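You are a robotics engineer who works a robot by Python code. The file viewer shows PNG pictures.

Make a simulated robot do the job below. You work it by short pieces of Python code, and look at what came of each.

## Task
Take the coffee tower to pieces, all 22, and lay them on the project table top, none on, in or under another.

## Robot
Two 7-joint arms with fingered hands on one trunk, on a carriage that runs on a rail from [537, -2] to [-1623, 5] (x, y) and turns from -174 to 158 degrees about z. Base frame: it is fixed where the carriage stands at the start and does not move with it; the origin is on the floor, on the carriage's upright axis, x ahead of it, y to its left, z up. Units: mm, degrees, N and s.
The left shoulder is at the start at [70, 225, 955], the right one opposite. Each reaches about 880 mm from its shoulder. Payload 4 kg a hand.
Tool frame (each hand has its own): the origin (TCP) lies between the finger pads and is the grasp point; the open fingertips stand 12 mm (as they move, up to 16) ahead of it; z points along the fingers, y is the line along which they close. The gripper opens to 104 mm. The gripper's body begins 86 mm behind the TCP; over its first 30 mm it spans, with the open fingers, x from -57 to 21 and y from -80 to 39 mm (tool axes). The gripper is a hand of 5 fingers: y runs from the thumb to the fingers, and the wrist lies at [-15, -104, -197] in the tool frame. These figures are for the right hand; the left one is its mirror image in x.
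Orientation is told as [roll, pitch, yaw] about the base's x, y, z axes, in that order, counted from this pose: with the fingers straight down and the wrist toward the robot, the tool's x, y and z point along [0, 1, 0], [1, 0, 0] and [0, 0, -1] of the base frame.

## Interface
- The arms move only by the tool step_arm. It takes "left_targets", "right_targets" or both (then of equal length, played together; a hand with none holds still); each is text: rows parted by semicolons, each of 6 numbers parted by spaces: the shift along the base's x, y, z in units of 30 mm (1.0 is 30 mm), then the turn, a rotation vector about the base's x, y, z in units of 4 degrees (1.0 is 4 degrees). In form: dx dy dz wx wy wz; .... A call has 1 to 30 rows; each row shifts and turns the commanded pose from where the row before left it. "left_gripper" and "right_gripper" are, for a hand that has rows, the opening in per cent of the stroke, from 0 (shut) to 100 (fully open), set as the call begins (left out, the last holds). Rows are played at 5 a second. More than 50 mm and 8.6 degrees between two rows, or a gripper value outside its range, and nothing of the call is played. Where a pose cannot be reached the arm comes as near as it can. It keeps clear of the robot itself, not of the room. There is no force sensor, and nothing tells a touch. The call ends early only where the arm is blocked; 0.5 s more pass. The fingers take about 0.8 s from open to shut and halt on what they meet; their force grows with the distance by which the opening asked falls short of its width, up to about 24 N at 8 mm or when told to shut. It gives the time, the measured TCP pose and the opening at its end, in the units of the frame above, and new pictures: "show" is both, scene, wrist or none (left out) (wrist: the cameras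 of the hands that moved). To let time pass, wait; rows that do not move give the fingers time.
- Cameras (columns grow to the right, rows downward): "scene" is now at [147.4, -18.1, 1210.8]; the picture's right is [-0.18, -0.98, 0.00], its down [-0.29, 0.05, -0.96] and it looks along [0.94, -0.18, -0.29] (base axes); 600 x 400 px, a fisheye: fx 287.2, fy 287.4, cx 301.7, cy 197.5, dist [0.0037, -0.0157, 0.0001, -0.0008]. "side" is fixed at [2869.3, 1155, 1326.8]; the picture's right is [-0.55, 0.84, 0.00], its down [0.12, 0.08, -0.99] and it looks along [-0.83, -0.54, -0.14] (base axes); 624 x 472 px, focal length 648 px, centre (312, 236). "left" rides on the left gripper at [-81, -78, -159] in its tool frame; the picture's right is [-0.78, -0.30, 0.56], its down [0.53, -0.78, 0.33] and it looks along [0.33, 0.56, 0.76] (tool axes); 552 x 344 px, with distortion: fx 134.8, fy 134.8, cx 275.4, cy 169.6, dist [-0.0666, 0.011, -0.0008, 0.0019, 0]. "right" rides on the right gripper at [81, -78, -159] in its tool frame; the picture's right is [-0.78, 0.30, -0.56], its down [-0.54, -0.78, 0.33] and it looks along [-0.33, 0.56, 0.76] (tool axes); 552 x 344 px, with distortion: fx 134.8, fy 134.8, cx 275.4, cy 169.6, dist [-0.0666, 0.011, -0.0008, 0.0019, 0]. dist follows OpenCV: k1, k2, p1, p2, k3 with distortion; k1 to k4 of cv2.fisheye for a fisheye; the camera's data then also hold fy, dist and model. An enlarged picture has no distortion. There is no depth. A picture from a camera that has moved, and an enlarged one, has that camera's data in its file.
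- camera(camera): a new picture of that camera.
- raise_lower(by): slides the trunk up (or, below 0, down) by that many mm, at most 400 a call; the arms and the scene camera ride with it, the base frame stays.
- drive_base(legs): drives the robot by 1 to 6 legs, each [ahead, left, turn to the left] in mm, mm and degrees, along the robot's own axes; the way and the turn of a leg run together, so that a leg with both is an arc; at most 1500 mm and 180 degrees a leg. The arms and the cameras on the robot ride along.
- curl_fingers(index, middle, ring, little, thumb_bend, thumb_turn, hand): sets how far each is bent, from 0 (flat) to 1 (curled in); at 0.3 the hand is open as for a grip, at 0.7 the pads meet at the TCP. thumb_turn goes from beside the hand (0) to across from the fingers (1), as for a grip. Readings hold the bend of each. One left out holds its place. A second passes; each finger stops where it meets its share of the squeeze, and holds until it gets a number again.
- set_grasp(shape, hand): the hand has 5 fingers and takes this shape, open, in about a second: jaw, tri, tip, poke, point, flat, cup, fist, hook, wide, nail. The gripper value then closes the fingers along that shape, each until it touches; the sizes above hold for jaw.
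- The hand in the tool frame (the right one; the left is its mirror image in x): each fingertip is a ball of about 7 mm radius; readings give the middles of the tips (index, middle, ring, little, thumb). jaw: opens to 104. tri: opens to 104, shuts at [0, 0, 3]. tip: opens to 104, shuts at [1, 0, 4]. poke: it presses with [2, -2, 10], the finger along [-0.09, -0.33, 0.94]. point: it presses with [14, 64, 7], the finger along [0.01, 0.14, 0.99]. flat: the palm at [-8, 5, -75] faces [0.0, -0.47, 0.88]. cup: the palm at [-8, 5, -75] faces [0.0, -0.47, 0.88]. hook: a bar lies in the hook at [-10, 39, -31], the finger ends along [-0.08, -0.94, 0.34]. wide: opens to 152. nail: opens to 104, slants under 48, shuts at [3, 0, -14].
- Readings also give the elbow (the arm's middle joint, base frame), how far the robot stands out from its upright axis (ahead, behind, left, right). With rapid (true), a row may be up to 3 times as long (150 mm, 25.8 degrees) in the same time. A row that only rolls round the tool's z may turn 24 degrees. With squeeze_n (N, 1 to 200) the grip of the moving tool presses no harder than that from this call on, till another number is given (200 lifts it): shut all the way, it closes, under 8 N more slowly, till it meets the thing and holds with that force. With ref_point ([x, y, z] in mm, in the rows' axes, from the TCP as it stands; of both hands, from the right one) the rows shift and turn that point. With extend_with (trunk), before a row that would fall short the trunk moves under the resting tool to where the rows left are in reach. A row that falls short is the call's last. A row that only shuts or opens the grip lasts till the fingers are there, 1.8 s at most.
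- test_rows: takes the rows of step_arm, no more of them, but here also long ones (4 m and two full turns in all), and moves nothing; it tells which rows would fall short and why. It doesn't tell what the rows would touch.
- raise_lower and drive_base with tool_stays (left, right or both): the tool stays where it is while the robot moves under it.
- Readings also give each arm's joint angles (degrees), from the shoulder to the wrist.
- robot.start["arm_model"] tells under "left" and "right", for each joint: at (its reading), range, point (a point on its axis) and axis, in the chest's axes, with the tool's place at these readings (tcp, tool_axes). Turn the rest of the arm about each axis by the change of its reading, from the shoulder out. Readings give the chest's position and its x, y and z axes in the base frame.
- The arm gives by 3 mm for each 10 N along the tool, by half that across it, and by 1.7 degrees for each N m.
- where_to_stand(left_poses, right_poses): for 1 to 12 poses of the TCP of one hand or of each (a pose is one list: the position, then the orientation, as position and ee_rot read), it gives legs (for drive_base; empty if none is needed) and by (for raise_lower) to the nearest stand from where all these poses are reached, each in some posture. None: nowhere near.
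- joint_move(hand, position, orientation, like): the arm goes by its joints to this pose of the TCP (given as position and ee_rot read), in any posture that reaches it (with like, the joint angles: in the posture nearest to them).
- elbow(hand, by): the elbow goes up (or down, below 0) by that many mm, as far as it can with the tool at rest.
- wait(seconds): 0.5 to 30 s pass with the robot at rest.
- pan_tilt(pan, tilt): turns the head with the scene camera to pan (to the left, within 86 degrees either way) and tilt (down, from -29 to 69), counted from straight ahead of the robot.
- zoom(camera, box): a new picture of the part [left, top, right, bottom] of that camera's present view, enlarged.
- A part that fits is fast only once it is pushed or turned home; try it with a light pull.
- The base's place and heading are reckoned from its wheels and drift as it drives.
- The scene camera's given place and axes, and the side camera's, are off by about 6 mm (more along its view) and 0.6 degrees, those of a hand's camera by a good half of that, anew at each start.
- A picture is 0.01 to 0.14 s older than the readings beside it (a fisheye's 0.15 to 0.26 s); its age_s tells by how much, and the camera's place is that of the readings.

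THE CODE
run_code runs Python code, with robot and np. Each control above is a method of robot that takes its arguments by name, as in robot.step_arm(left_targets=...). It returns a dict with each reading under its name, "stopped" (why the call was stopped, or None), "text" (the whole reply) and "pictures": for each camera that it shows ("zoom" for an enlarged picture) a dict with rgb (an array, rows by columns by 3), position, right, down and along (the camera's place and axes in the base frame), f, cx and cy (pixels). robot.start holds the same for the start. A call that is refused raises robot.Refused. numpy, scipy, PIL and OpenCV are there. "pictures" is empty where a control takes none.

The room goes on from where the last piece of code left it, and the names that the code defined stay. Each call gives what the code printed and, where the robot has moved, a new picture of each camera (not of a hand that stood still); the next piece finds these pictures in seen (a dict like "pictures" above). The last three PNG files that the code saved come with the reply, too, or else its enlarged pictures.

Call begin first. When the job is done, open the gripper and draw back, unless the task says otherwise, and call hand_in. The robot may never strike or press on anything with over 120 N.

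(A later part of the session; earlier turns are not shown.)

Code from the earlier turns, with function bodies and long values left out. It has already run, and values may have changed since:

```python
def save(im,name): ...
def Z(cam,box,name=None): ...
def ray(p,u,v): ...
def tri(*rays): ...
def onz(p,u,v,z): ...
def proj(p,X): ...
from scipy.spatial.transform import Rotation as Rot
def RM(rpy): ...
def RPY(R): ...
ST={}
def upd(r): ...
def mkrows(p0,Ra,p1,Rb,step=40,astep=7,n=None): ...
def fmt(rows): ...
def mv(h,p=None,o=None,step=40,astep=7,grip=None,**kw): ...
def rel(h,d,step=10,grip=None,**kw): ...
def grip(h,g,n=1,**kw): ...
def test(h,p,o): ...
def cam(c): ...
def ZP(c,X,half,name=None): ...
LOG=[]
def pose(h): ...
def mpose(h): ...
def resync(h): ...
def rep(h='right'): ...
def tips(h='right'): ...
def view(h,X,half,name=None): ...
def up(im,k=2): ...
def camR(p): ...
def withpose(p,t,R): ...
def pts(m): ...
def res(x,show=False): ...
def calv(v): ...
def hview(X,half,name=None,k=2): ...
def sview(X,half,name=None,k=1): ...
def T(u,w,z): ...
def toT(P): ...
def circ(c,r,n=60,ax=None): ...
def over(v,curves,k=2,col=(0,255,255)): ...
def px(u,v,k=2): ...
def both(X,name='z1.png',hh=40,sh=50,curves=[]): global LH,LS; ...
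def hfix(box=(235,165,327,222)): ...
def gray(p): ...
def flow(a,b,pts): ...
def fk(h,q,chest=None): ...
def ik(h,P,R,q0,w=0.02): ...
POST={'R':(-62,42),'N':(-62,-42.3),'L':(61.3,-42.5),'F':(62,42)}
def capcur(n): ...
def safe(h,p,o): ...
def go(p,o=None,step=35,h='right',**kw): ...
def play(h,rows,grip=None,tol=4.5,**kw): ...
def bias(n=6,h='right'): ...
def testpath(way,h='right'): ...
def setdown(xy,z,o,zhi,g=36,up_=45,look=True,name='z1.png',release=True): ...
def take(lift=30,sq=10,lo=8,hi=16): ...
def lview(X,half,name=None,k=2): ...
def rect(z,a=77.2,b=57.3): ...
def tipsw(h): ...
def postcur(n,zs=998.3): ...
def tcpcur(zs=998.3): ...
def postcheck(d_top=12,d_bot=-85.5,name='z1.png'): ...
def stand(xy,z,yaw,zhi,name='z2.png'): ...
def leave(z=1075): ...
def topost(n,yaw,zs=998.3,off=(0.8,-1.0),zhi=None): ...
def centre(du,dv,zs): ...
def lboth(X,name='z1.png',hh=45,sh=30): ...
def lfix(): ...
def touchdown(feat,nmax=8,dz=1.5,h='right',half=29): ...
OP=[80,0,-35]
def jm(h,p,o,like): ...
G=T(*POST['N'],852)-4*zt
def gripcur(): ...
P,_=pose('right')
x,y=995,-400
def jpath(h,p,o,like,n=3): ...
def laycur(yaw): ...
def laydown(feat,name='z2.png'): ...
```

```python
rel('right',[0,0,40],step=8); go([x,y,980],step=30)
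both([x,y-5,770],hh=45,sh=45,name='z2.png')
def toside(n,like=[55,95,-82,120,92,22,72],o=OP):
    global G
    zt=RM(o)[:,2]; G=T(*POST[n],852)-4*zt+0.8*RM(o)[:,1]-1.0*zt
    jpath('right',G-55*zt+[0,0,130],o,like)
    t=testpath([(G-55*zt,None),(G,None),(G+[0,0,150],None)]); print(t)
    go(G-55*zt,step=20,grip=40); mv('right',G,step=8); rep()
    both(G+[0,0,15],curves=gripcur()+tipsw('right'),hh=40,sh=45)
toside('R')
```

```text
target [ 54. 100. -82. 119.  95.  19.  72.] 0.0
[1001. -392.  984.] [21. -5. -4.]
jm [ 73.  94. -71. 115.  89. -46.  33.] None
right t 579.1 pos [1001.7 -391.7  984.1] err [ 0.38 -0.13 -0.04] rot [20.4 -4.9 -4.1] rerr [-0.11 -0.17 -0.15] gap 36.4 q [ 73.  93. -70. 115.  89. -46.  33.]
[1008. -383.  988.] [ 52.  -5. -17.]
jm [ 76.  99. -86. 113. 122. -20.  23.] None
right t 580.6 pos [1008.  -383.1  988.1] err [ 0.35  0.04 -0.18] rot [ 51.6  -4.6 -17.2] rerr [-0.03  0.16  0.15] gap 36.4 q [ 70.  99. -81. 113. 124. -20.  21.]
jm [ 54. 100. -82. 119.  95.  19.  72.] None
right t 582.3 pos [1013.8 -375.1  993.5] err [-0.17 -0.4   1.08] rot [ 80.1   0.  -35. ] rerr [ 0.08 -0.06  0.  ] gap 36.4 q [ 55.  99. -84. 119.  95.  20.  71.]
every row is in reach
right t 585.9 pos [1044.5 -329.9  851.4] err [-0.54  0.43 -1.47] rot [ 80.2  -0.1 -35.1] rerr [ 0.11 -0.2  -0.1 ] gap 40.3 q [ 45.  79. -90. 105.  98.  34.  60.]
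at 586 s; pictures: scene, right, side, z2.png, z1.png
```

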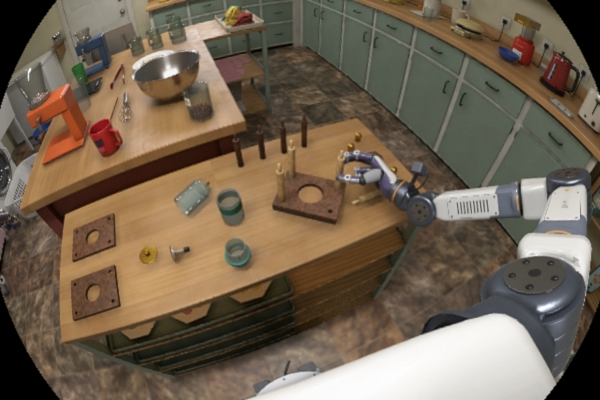

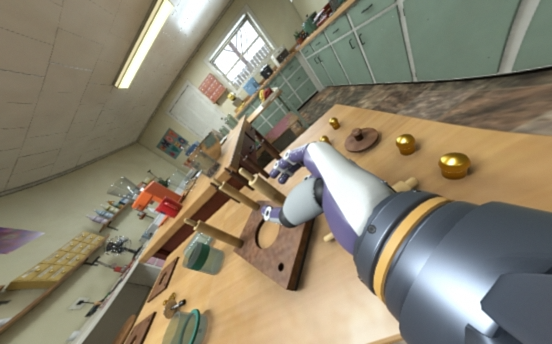

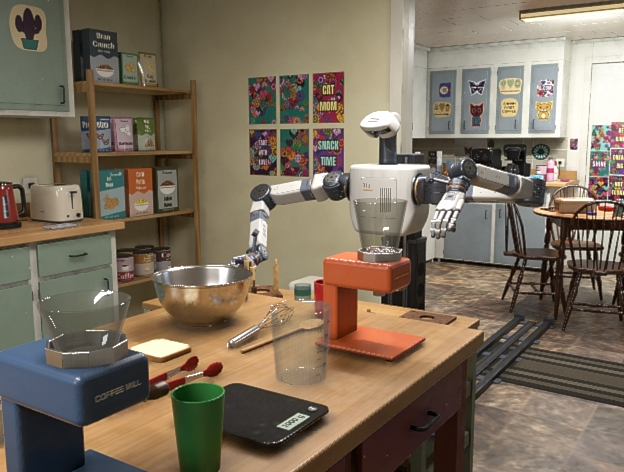

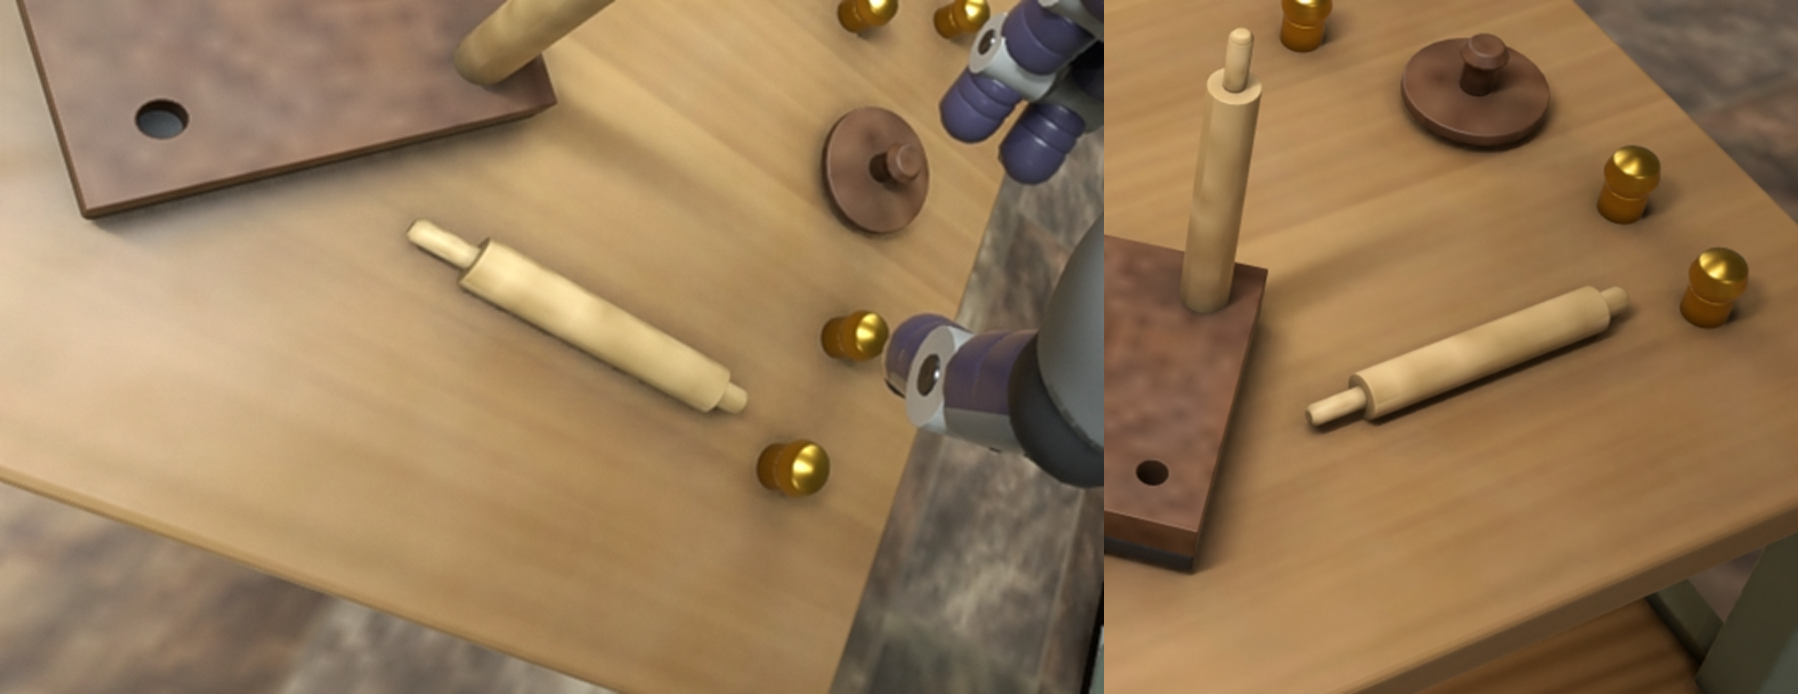

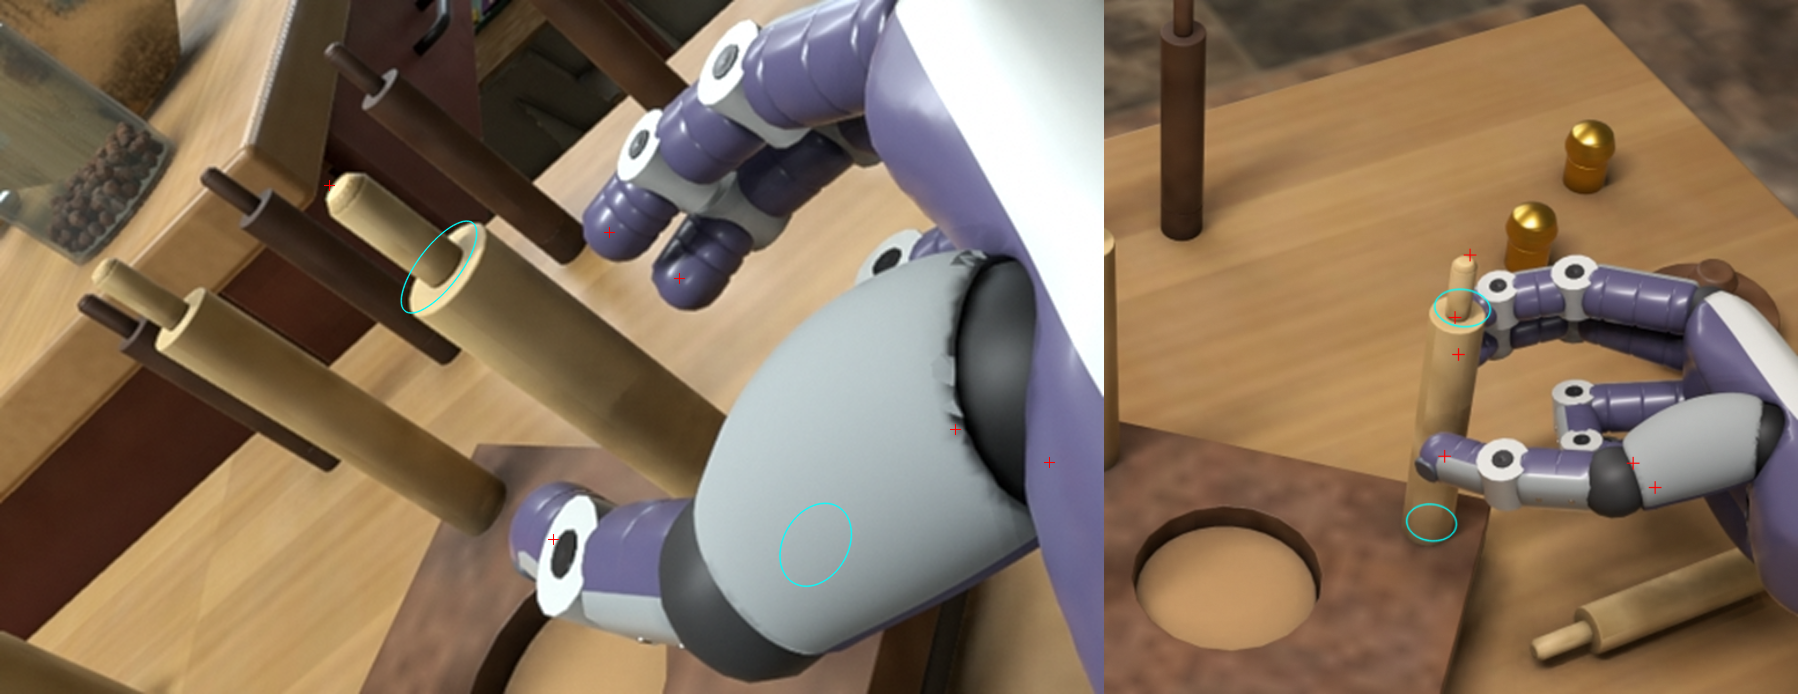

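```python
def pull():
    grip('right',0,2,squeeze_n=12); rel('right',[0,0,8],step=2); rel('right',[0,0,22],step=4); rep(); tips()
    if not 9<ST['right_finger_gap']<18: raise RuntimeError('gap')
    P,_=pose('right'); go([P[0],P[1],1010],step=20)
def lay(x,y,yaw,gs=(18,24,30),name='z2.png'):
    go([x,y,800],step=25); mv('right',[x,y,779],step=6); mv('right',[x,y,772.5],step=2); rep(); fr=[hfix((230,160,322,217))['rgb']]
    for g in gs[:2]:
        grip('right',g,2); fr.append(hfix((230,160,322,217))['rgb'])
    grip('right',gs[2],2); upd(robot.wait(seconds=2)); fr.append(hfix((230,160,322,217))['rgb'])
    save(np.vstack([np.hstack(fr[:2]),np.hstack(fr[2:])]),name)
pull(); go([985,-385,1010],step=25)
x,y=946,-388
jpath('right',[x+20,y,980],[-10,0,0],[75,90,-75,125,65,-65,45])
go([x,y,900]); lay(x,y,0)
```

```text
right t 590.5 pos [1045.4 -330.3  882.3] err [ 0.36  0.03 -0.57] rot [ 80.2  -0.1 -35.1] rerr [ 0.11 -0.2  -0.1 ] gap 9.8 q [ 47.  82. -88. 109. 101.  31.  57.]
   tri 9.8 [[7.5, 11.5, 3.8], [-8.4, 10.9, 3.9], [-25.4, -4.0, -65.3], [-36.7, -6.7, -70.3], [-0.1, -15.4, 2.1]] [0.66, 0.68, 1.0, 1.0, 0.64, 1.0]
target [ 80.  87. -71. 128.  64. -75.  41.] 0.0
[ 979. -386. 1000.] [ 51.  -4. -20.]
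jm [ 81. 105. -88. 119. 113. -21.  34.] None
right t 595.5 pos [ 978.3 -385.1 1000.2] err [-0.37  0.9   0.2 ] rot [ 51.4  -4.3 -20. ] rerr [ 0.14 -0.17  0.28] gap 9.8 q [ 78. 105. -86. 119. 115. -21.  32.]
[ 972. -387.  990.] [20. -5. -7.]
jm [ 76.  99. -72. 122.  86. -47.  40.] None
right t 596.7 pos [ 972.5 -387.   988.1] err [ 0.17  0.   -1.9 ] rot [20.3 -4.8 -6.8] rerr [ 0.03 -0.16  0.05] gap 9.2 q [ 77.  98. -74. 122.  85. -46.  40.]
jm [ 80.  87. -71. 128.  64. -75.  41.] None
right t 597.9 pos [ 966.8 -387.3  980.6] err [0.8 0.7 0.6] rot [-10.   0.   0.] rerr [0. 0. 0.] gap 8.8 q [ 77.  87. -68. 128.  63. -75.  41.]
right t 602.5 pos [ 946.  -388.6  777.7] err [-0.  -0.6  5.2] rot [-10.1  -0.1   0.1] rerr [-0.1 -0.1  0.1] gap 8.7 q [ 53.  83. -84. 124.  26. -53.  63.]
Traceback (most recent call last):
  File "code80", line 14, in <module>
    go([x,y,900]); lay(x,y,0)
                   ~~~^^^^^^^
  File "code80", line 6, in lay
    go([x,y,800],step=25); mv('right',[x,y,779],step=6); mv('right',[x,y,772.5],step=2); rep(); fr=[hfix((230,160,322,217))['rgb']]
                                                         ~~^^^^^^^^^^^^^^^^^^^^^^^^^^^^
  File "code6", line 26, in mv
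    return play(h,mkrows(p0,Ra,p0 if p is None else p,Rb,step,astep),grip,**kw)
  File "code24", line 14, in play
    rep(h); raise RuntimeError('move not as planned: %s'%r['stopped'])
            ^^^^^^^^^^^^^^^^^^^^^^^^^^^^^^^^^^^^^^^^^^^^^^^^^^^^^^^^^^
RuntimeError: move not as planned: None
at 603 s; pictures: scene, right, side
```

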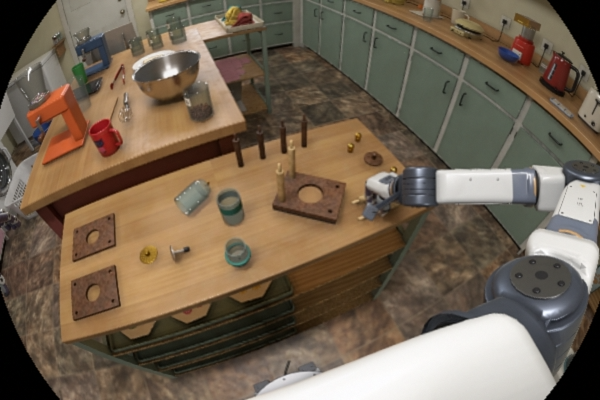

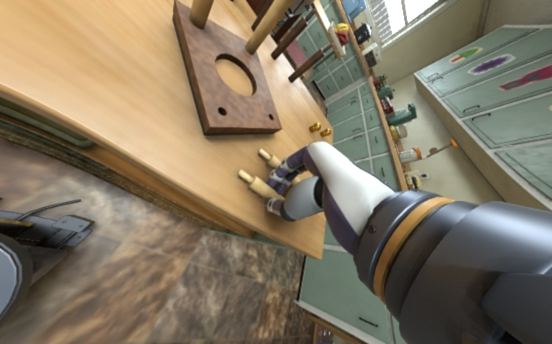

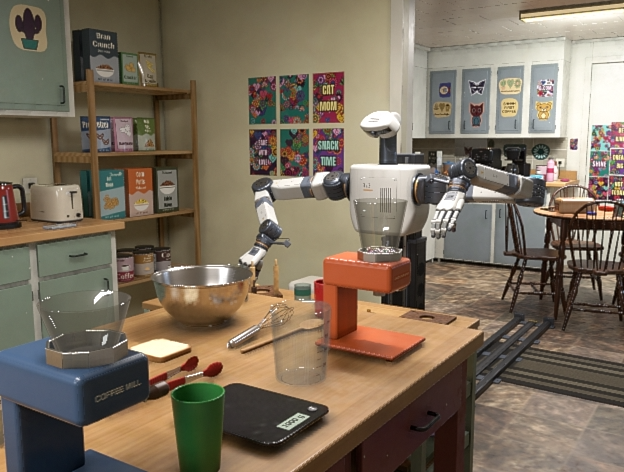

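```python
for l in LOG[-4:]: print(l[1],l[2])
rel('right',[0,0,4]); rep(); tips()
both([x,y,772],curves=laycur(0)+tipsw('right'),hh=45,sh=35)
```

```text
[ 946. -388.  900.] [-1.7 -1.2 -0.2]
[ 946. -388.  800.] [-0.4 -0.7 -0.5]
[ 946. -388.  779.] [-0.1 -1.3  0.7]
[ 946.  -388.   772.5] [-0.  -0.6  5.2]
right t 603.2 pos [ 944.5 -388.   779.6] err [-1.5  0.   3.1] rot [-10.1   0.1   0.1] rerr [-0.1  0.1  0.1] gap 8.8 q [ 53.  83. -84. 124.  27. -53.  63.]
   tri 8.8 [[9.2, 10.2, 4.4], [-7.5, 8.5, 3.7], [-25.4, -4.0, -65.3], [-36.7, -6.7, -70.3], [0.7, -16.2, 2.6]] [0.67, 0.69, 1.0, 1.0, 0.65, 1.0]
at 603 s; pictures: scene, side, z1.png
```

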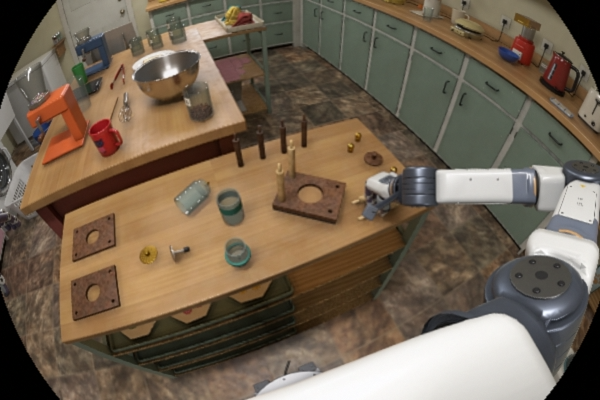

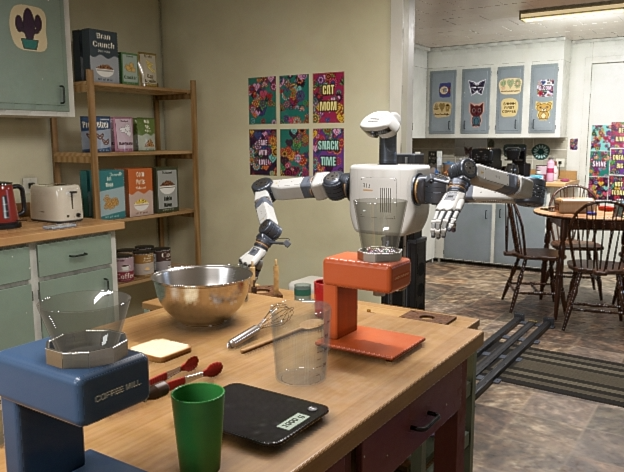

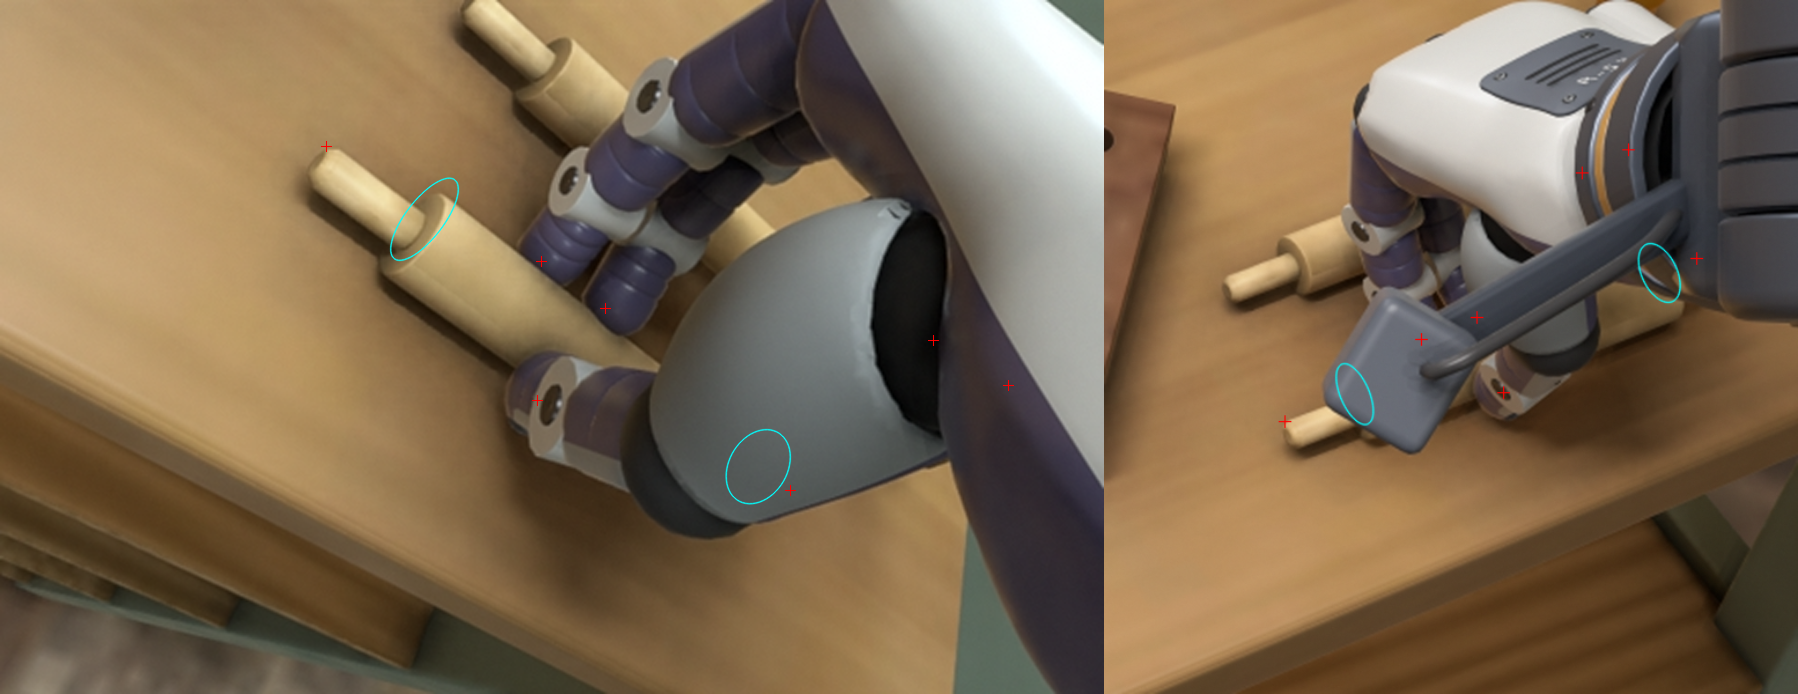

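```python
rel('right',[0,0,2])
for g in (16,22,28): grip('right',g,2)
upd(robot.wait(seconds=1.5)); rel('right',[0,0,40],step=8,tol=6); rep(); go([x+20,y,980],step=30,tol=6); rep(); print(bias(3))
both([x+20,y-5,770],hh=45,sh=45,name='z2.png')
OP2=[80,0,-45]; z2=RM(OP2)[:,2]
for n in 'LF':
    G=T(*POST[n],852)-4*z2
    for d in (G,G-55*z2+[0,0,130]):
        q,e=ik('right',d,RM(OP2),np.array([55,75,-85,115,100,30,55.])); print(n,q.round(),e.round(1),fk('right',q)[2][[3,5]].round().tolist())
```

```text
right t 609.8 pos [ 946.8 -387.5  817.9] err [ 0.8  0.5 -0.6] rot [-10.    0.1   0.1] rerr [-0.   0.1  0.1] gap 30.5 q [ 56.  86. -80. 128.  34. -56.  58.]
right t 611.5 pos [ 964.8 -387.2  980.3] err [-1.2  0.8  0.3] rot [-10.    0.1   0.1] rerr [-0.   0.1  0.1] gap 30.5 q [ 71.  86. -63. 129.  63. -76.  41.]
(array([-0.43,  0.47,  0.33]), array([-0. ,  0.1,  0.1]))
L [ 49.  59. -94. 117. 137.  59.  16.] 0.0 [[720.0, -506.0, 1008.0], [849.0, -246.0, 872.0]]
L [ 63.  77. -91. 138. 156.  55.   5.] 0.0 [[657.0, -554.0, 1093.0], [811.0, -284.0, 1012.0]]
F [ 55.  60. -93. 105. 136.  46.  24.] 0.0 [[725.0, -511.0, 1026.0], [913.0, -301.0, 872.0]]
F [ 69.  78. -91. 124. 158.  40.   9.] 0.0 [[656.0, -555.0, 1103.0], [875.0, -339.0, 1012.0]]
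at 612 s; pictures: scene, right, side, z2.png
```

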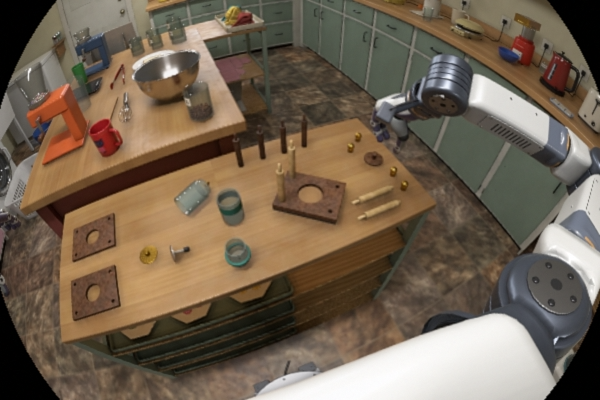

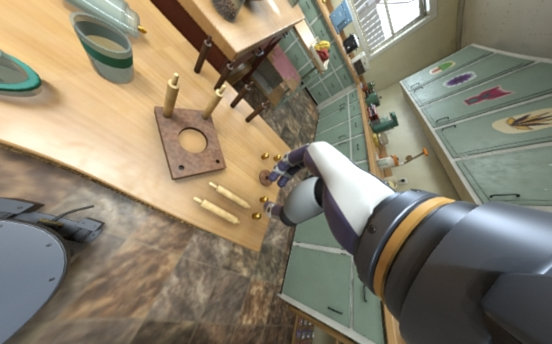

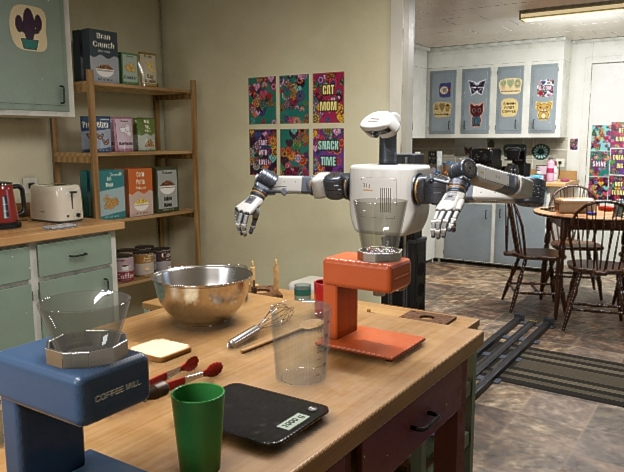

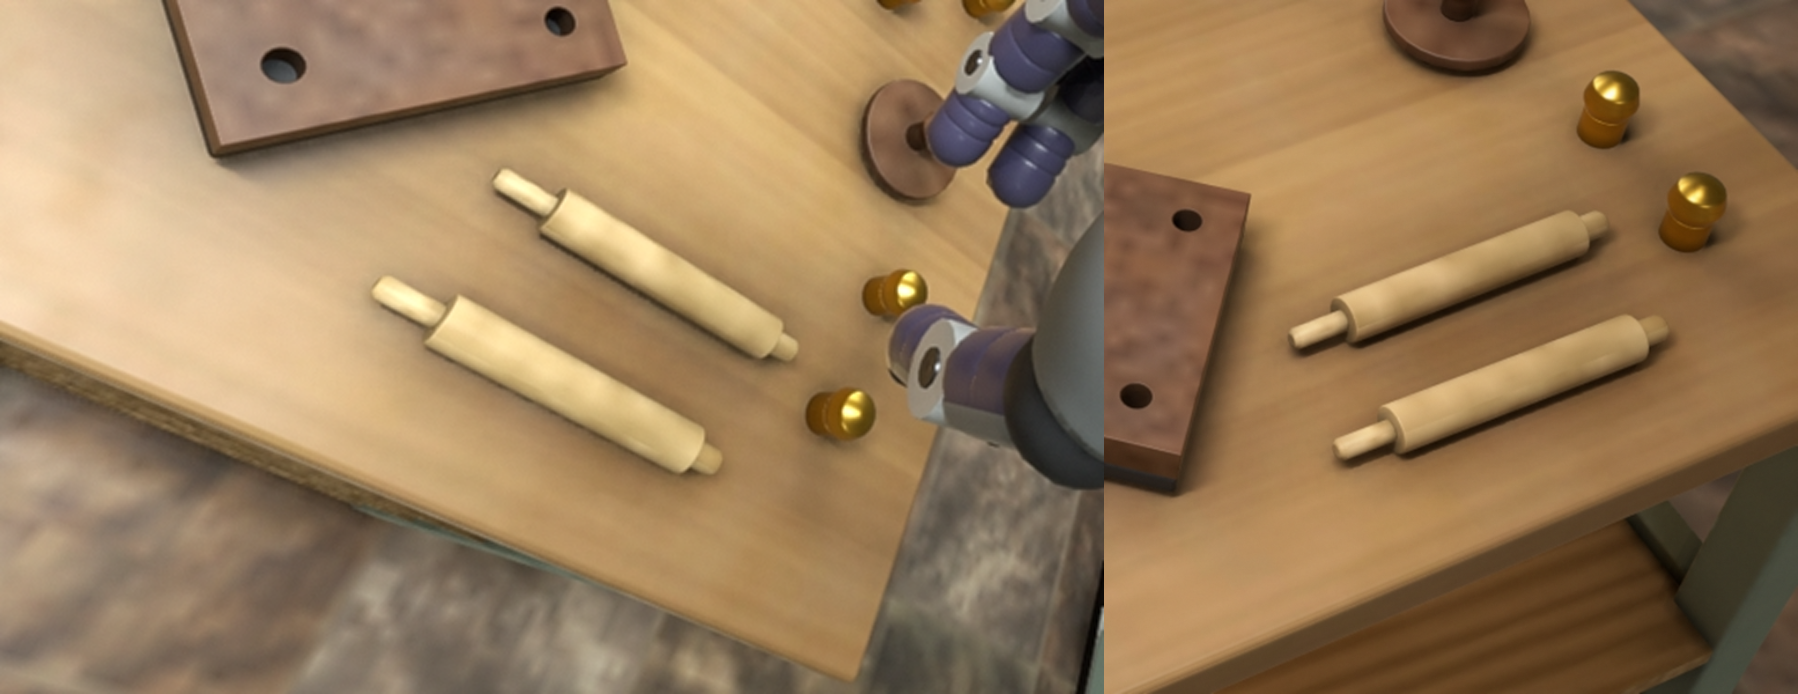

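```python
def toside(n,o):
    global G
    zt=RM(o)[:,2]; G=T(*POST[n],852)-3.5*zt+0.8*RM(o)[:,1]
    jpath('right',[1010,-380,990],OP,[55,99,-83,119,95,20,72])
    t=testpath([(G-55*zt+[0,0,100],o),(G-55*zt,None),(G,None),(G+[0,0,100],None),([1010,-380,1000],OP)]); print(t)
    if not t.startswith('every'): raise RuntimeError(t)
    go(G-55*zt+[0,0,100],o,step=25,grip=40); go(G-55*zt,step=20); mv('right',G,step=8); rep()
    both(G+[0,0,15],curves=gripcur()+tipsw('right'),hh=40,sh=45)
toside('F',OP)
```

```text
target [ 54. 100. -83. 119.  91.  20.  75.] 0.0
[ 981. -385.  983.] [21. -4. -4.]
jm [ 69.  97. -67. 119.  89. -46.  35.] None
right t 612.9 pos [ 981.4 -385.6  983.6] err [ 0.73 -0.27  0.27] rot [20.8 -3.7 -4.1] rerr [0.27 0.   0.05] gap 30.5 q [ 67.  97. -65. 119.  90. -46.  35.]
[ 995. -383.  987.] [ 52.  -4. -17.]
jm [ 77. 101. -87. 115. 122. -21.  24.] None
right t 614.4 pos [ 994.9 -382.6  987.7] err [-0.43  0.07  1.03] rot [ 51.8  -3.6 -17.4] rerr [0.17 0.06 0.07] gap 30.5 q [ 74. 101. -84. 115. 123. -21.  23.]
jm [ 54. 100. -83. 119.  91.  20.  75.] None
right t 616.1 pos [1009.7 -380.4  990.5] err [-0.3 -0.4  0.5] rot [ 80.2   0.  -35.2] rerr [ 0.16 -0.12 -0.2 ] gap 30.5 q [ 55. 100. -85. 119.  92.  20.  74.]
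every row is in reach
right t 621.4 pos [1127.2 -235.9  853.7] err [-0.26 -0.16  1.09] rot [ 80.   -0.1 -35. ] rerr [-0.06 -0.08 -0.  ] gap 40.8 q [ 45.  62. -79. 100. 122.  28.  32.]
at 621 s; pictures: scene, right, side, z1.png
```

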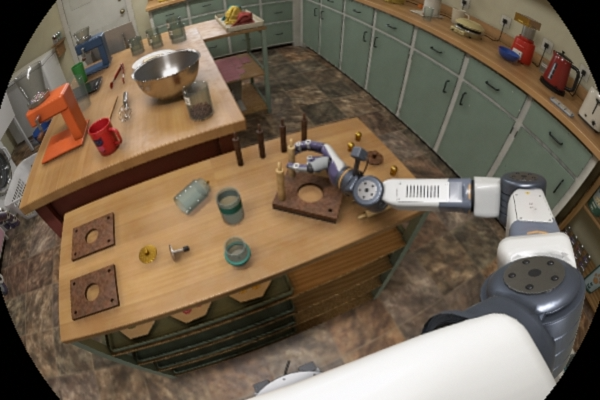

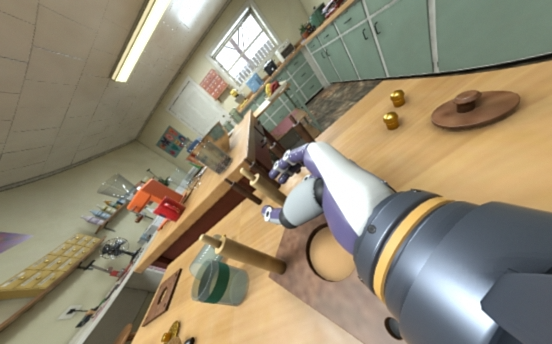

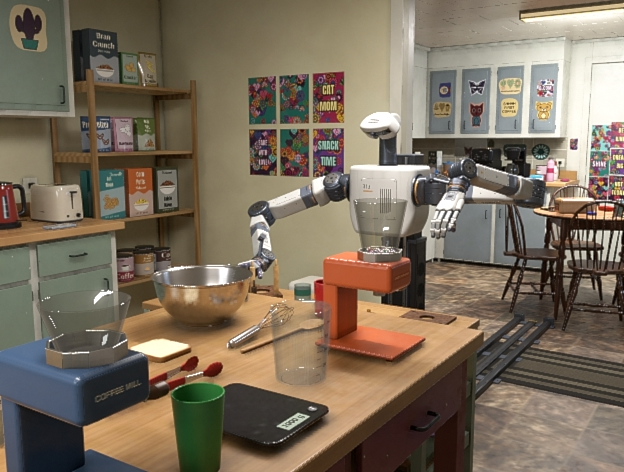

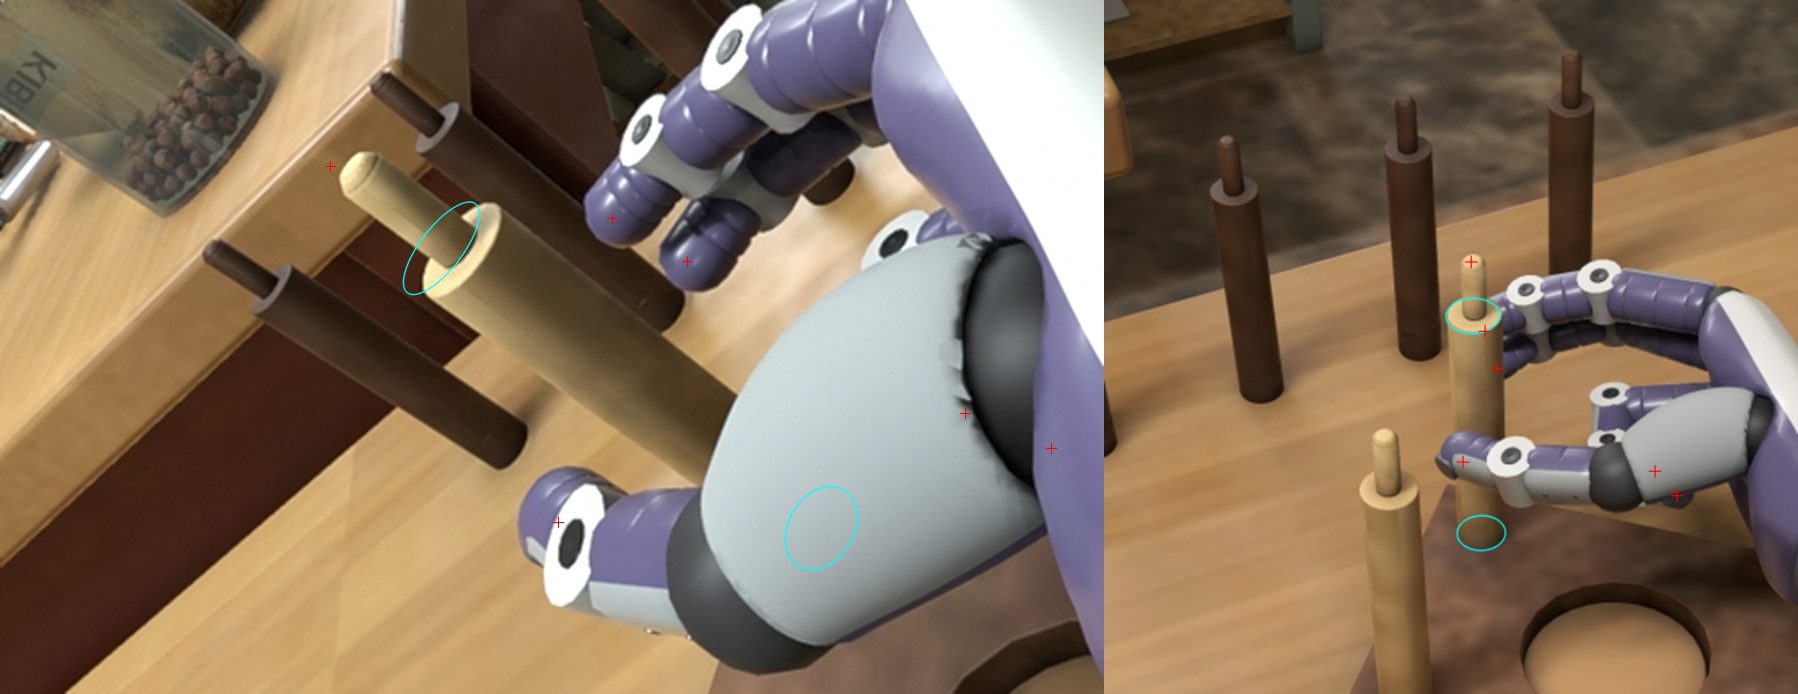

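```python
def lay(x,y,yaw,feat,gs=(17,23,32),name='z2.png'):
    go([x,y,805],step=25); mv('right',[x,y,782],step=6); rep(); tips()
    print(touchdown(feat,7)); rel('right',[0,0,0.7]); fr=[hfix((230,160,322,217))['rgb']]
    for g in gs[:2]:
        grip('right',g,2); fr.append(hfix((230,160,322,217))['rgb'])
    grip('right',gs[2],2); upd(robot.wait(seconds=2)); fr.append(hfix((230,160,322,217))['rgb'])
    save(np.vstack([np.hstack(fr[:2]),np.hstack(fr[2:])]),name)
def pull():
    grip('right',0,2,squeeze_n=12); rel('right',[0,0,8],step=2); rel('right',[0,0,22],step=4); rep(); tips()
    if not 9<ST['right_finger_gap']<18: raise RuntimeError('gap')
    P,_=pose('right'); go([P[0],P[1],952],step=20); go([1010,-380,1000],OP,step=25)
pull()
jpath('right',[1010,-390,980],[-10,0,0],[78,85,-72,120,64,-72,38])
x,y=1125,-380
print(testpath([([x,y,930],[-10,0,-35]),([x,y,760],None)]))
go([x,y,930],[-10,0,-35]); lay(x,y,-35,T(-81,61,789))
```

```text
right t 625.9 pos [1127.2 -236.8  883.5] err [-0.26 -1.06  0.89] rot [ 80.    0.1 -35. ] rerr [ 0.06  0.08 -0.  ] gap 9.9 q [ 49.  64. -80. 104. 130.  28.  26.]
   tri 9.9 [[10.0, 10.7, 4.9], [-9.6, 11.8, 3.9], [-24.8, -4.4, -64.7], [-37.3, -5.8, -70.0], [0.3, -15.9, 2.8]] [0.66, 0.67, 1.0, 1.0, 0.64, 1.0]
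target [ 80.  80. -71. 120.  62. -75.  38.] 0.0
[1010. -383.  993.] [ 51.  -4. -18.]
Traceback (most recent call last):
  File "code84", line 13, in <module>
    jpath('right',[1010,-390,980],[-10,0,0],[78,85,-72,120,64,-72,38])
    ~~~~~^^^^^^^^^^^^^^^^^^^^^^^^^^^^^^^^^^^^^^^^^^^^^^^^^^^^^^^^^^^^^
  File "code77", line 6, in jpath
    print(Pk.round(),RPY(Rk).round()); jm(h,Pk,RPY(Rk),q)
                                       ~~^^^^^^^^^^^^^^^^
  File "code73", line 3, in jm
    r=upd(robot.joint_move(hand=h,position=[float(v) for v in p],orientation=[float(v) for v in o],like=[float(v) for v in q]))
          ~~~~~~~~~~~~~~~~^^^^^^^^^^^^^^^^^^^^^^^^^^^^^^^^^^^^^^^^^^^^^^^^^^^^^^^^^^^^^^^^^^^^^^^^^^^^^^^^^^^^^^^^^^^^^^^^^^^^
Refused: it found no way there; nothing moved
at 629 s; pictures: scene, right, side
```

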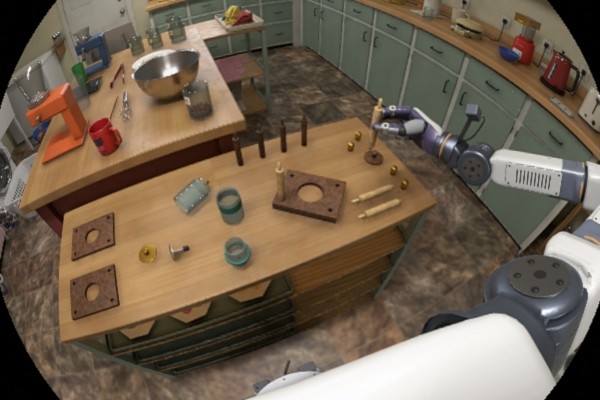

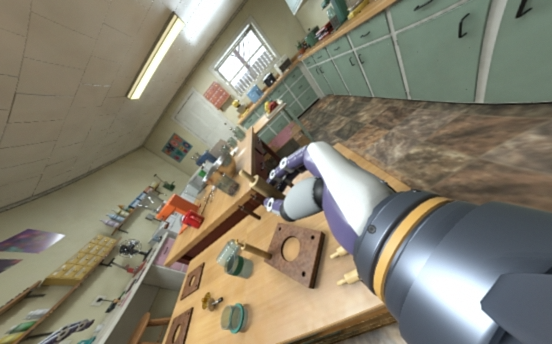

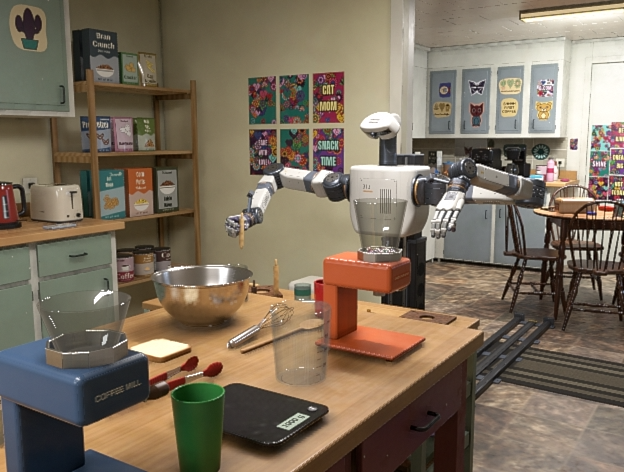

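```python
rep()
def jpath(h,p,o,like,n=3):
    q1,e=ik(h,np.array(p,float),RM(o),np.array(like,float)); print('target',q1.round(),e.round(1))
    left=n
    while left>0:
        q0=np.array(ST[h+'_joint angles']); P0,_=pose(h); ok=False
        for fr,lin in [(1/left,1),(0.6/left,1),(0.6/left,0),(1/left,0),(0.3/left,0)]:
            q=q0+(q1-q0)*fr; Pk,Rk,_=fk(h,q)
            if lin or fr==1: Pk=P0+(np.array(p)-P0)*fr
            if fr==1: Rk=RM(o)
            if Pk[2]<min(P0[2],p[2])-25: continue
            try: jm(h,Pk,RPY(Rk),q); ok=True; break
            except robot.Refused as ex: print('refused',round(fr,2),lin,Pk.round())
        if not ok: raise RuntimeError('no way')
        if abs(fr-1/left)<1e-6: left-=1
go([975,-383,1010],step=25); rep()
jpath('right',[995,-395,980],[-10,0,0],[78,85,-72,120,64,-72,38])
x,y=1125,-380
print(testpath([([x,y,930],[-10,0,-35]),([x,y,760],None)]))
go([x,y,930],[-10,0,-35]); lay(x,y,-35,T(-81,61,789))
```

```text
right t 629.2 pos [1008.3 -378.9  999.8] err [-1.7  1.1 -0.2] rot [ 80.   0. -35.] rerr [0. 0. 0.] gap 10.2 q [ 52. 101. -80. 120.  92.  19.  75.]
right t 630.2 pos [ 973.9 -383.5 1010.3] err [-1.1 -0.5  0.3] rot [ 80.    0.1 -35. ] rerr [ 0.06  0.08 -0.  ] gap 10.2 q [ 51. 108. -81. 124.  87.  22.  80.]
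target [ 80.  83. -71. 123.  63. -75.  38.] 0.0
refused 0.33 1 [ 982. -387. 1000.]
jm [ 27. 112. -55. 120.  60.  15. 102.] None
right t 631.5 pos [ 979.8 -385.3 1003.2] err [ 0.8  0.1 -0.8] rot [ 63.   -2.9 -26. ] rerr [0.01 0.1  0.04] gap 10.2 q [ 28. 112. -56. 120.  58.  14. 103.]
jm [ 45. 108. -58. 126.  67. -15.  79.] None
right t 632.9 pos [ 984.3 -388.   995.6] err [-0.03  0.6  -0.4 ] rot [ 40.7  -9.  -24.6] rerr [-0.08  0.17 -0.14] gap 10.2 q [ 43. 108. -56. 126.  65. -15.  81.]
jm [ 63.  97. -61. 125.  68. -48.  57.] None
right t 634.2 pos [ 989.3 -391.9  989. ] err [-0.37 -0.1   1.  ] rot [ 16.3  -8.4 -13.9] rerr [0.   0.02 0.12] gap 10.2 q [ 61.  97. -59. 125.  68. -48.  57.]
jm [ 80.  83. -71. 123.  63. -75.  38.] None
right t 635.8 pos [ 995.1 -395.   980. ] err [0.1 0.  0. ] rot [-10.   -0.1   0.2] rerr [ 0.  -0.1  0.2] gap 11.1 q [ 70.  82. -61. 123.  62. -75.  38.]
every row is in reach
right t 640.2 pos [1125.2 -379.6  781.4] err [ 0.2  0.4 -0.6] rot [ -9.7  -0.1 -35. ] rerr [ 0.19 -0.25  0.  ] gap 10.9 q [ 59.  49. -70.  86.  32. -81.  72.]
   tri 10.9 [[9.0, 10.2, 4.6], [-8.4, 11.6, 2.5], [-24.5, -3.9, -64.4], [-37.3, -5.8, -70.0], [-0.1, -16.3, 2.9]] [0.66, 0.67, 1.0, 1.0, 0.63, 1.0]
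 z 780.5 read 779.6 moved 0.72 gap 10.9
 z 779.0 read 778.1 moved 0.76 gap 10.9
 z 777.5 read 776.7 moved 0.78 gap 10.9
 z 776.0 read 775.7 moved 0.88 gap 10.9
 z 774.5 read 774.9 moved 1.09 gap 10.9
 z 773.0 read 774.7 moved 0.17 gap 10.8
True
at 649 s; pictures: scene, right, side, z2.png
```

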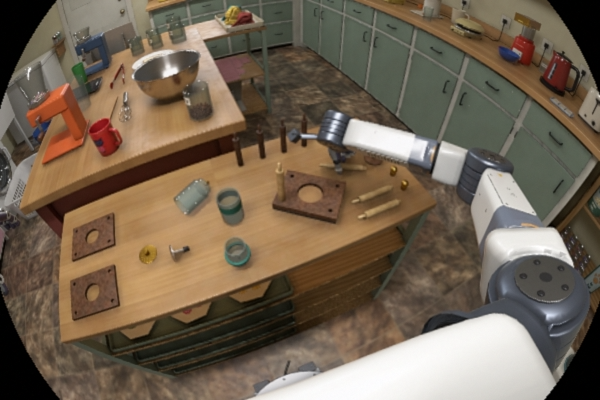

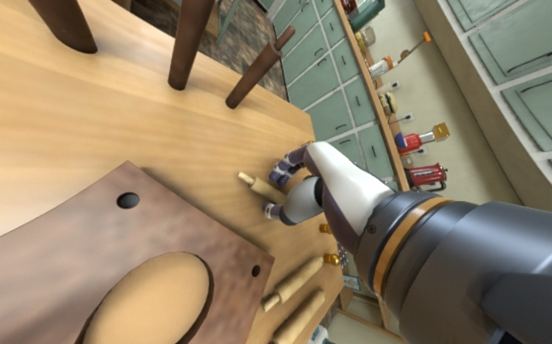

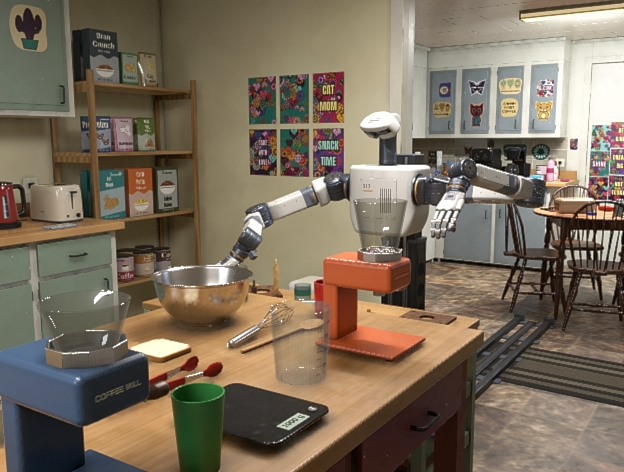

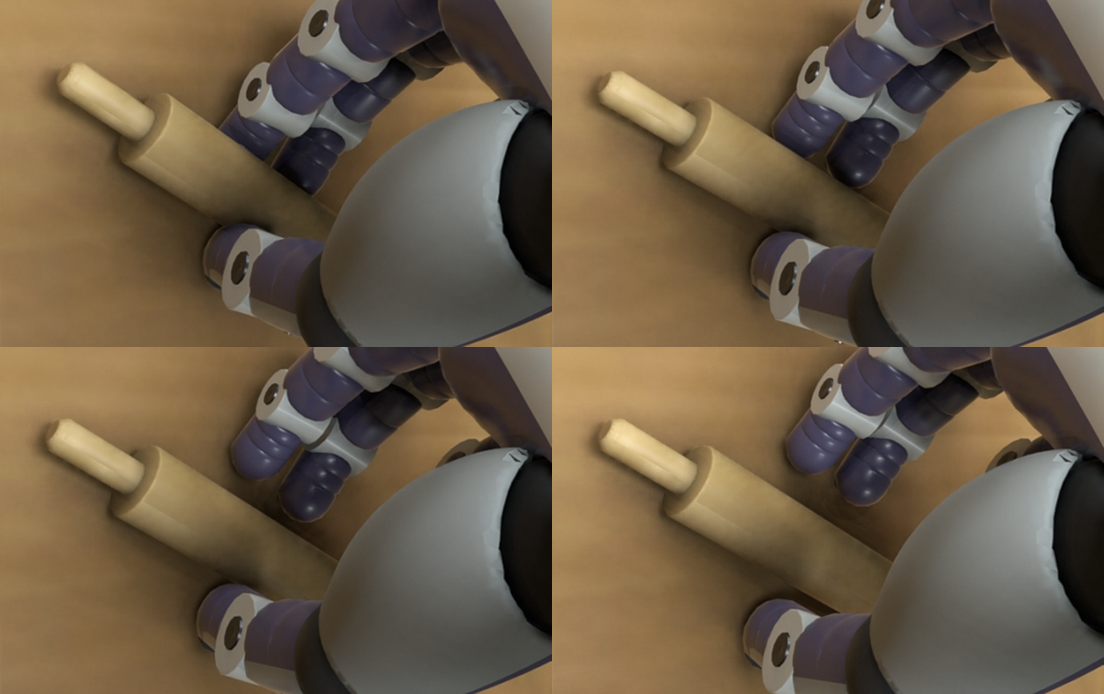

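```python
rel('right',[0,0,40],step=8); go([x,y,930],step=30); go([995,-395,980],[-10,0,0])
toside('L',[80,0,-28])
```

```text
target [ 54. 100. -83. 119.  91.  20.  75.] 0.0
jm [ 66.  94. -63. 116.  87. -46.  35.] None
right t 654.3 pos [ 999.6 -389.2  983.2] err [-0.4   0.8  -0.13] rot [19.3 -4.7 -4.2] rerr [-0.   -0.01 -0.09] gap 32.1 q [ 61.  94. -59. 116.  87. -46.  35.]
jm [ 65. 101. -77. 117. 108. -15.  36.] None
right t 655.6 pos [1004.5 -383.9  987.6] err [-0.5   1.1   0.93] rot [ 49.2  -7.1 -20.4] rerr [-0.16 -0.17 -0.01] gap 32.1 q [ 58. 101. -70. 117. 110. -14.  36.]
jm [ 54. 100. -83. 119.  91.  20.  75.] None
right t 657.1 pos [1009.4 -381.5  990.3] err [-0.6 -1.5  0.3] rot [ 79.7  -0.1 -35. ] rerr [-0.3   0.09 -0.  ] gap 32.1 q [ 51. 100. -80. 119.  92.  20.  75.]
every row is in reach
right t 662.5 pos [1062.8 -181.9  852.3] err [-0.98 -1.09 -0.31] rot [ 79.8   0.  -28. ] rerr [-0.18  0.09  0.  ] gap 40.9 q [ 43.  64. -82. 110. 120.  31.  29.]
at 663 s; pictures: scene, right, side, z1.png
```

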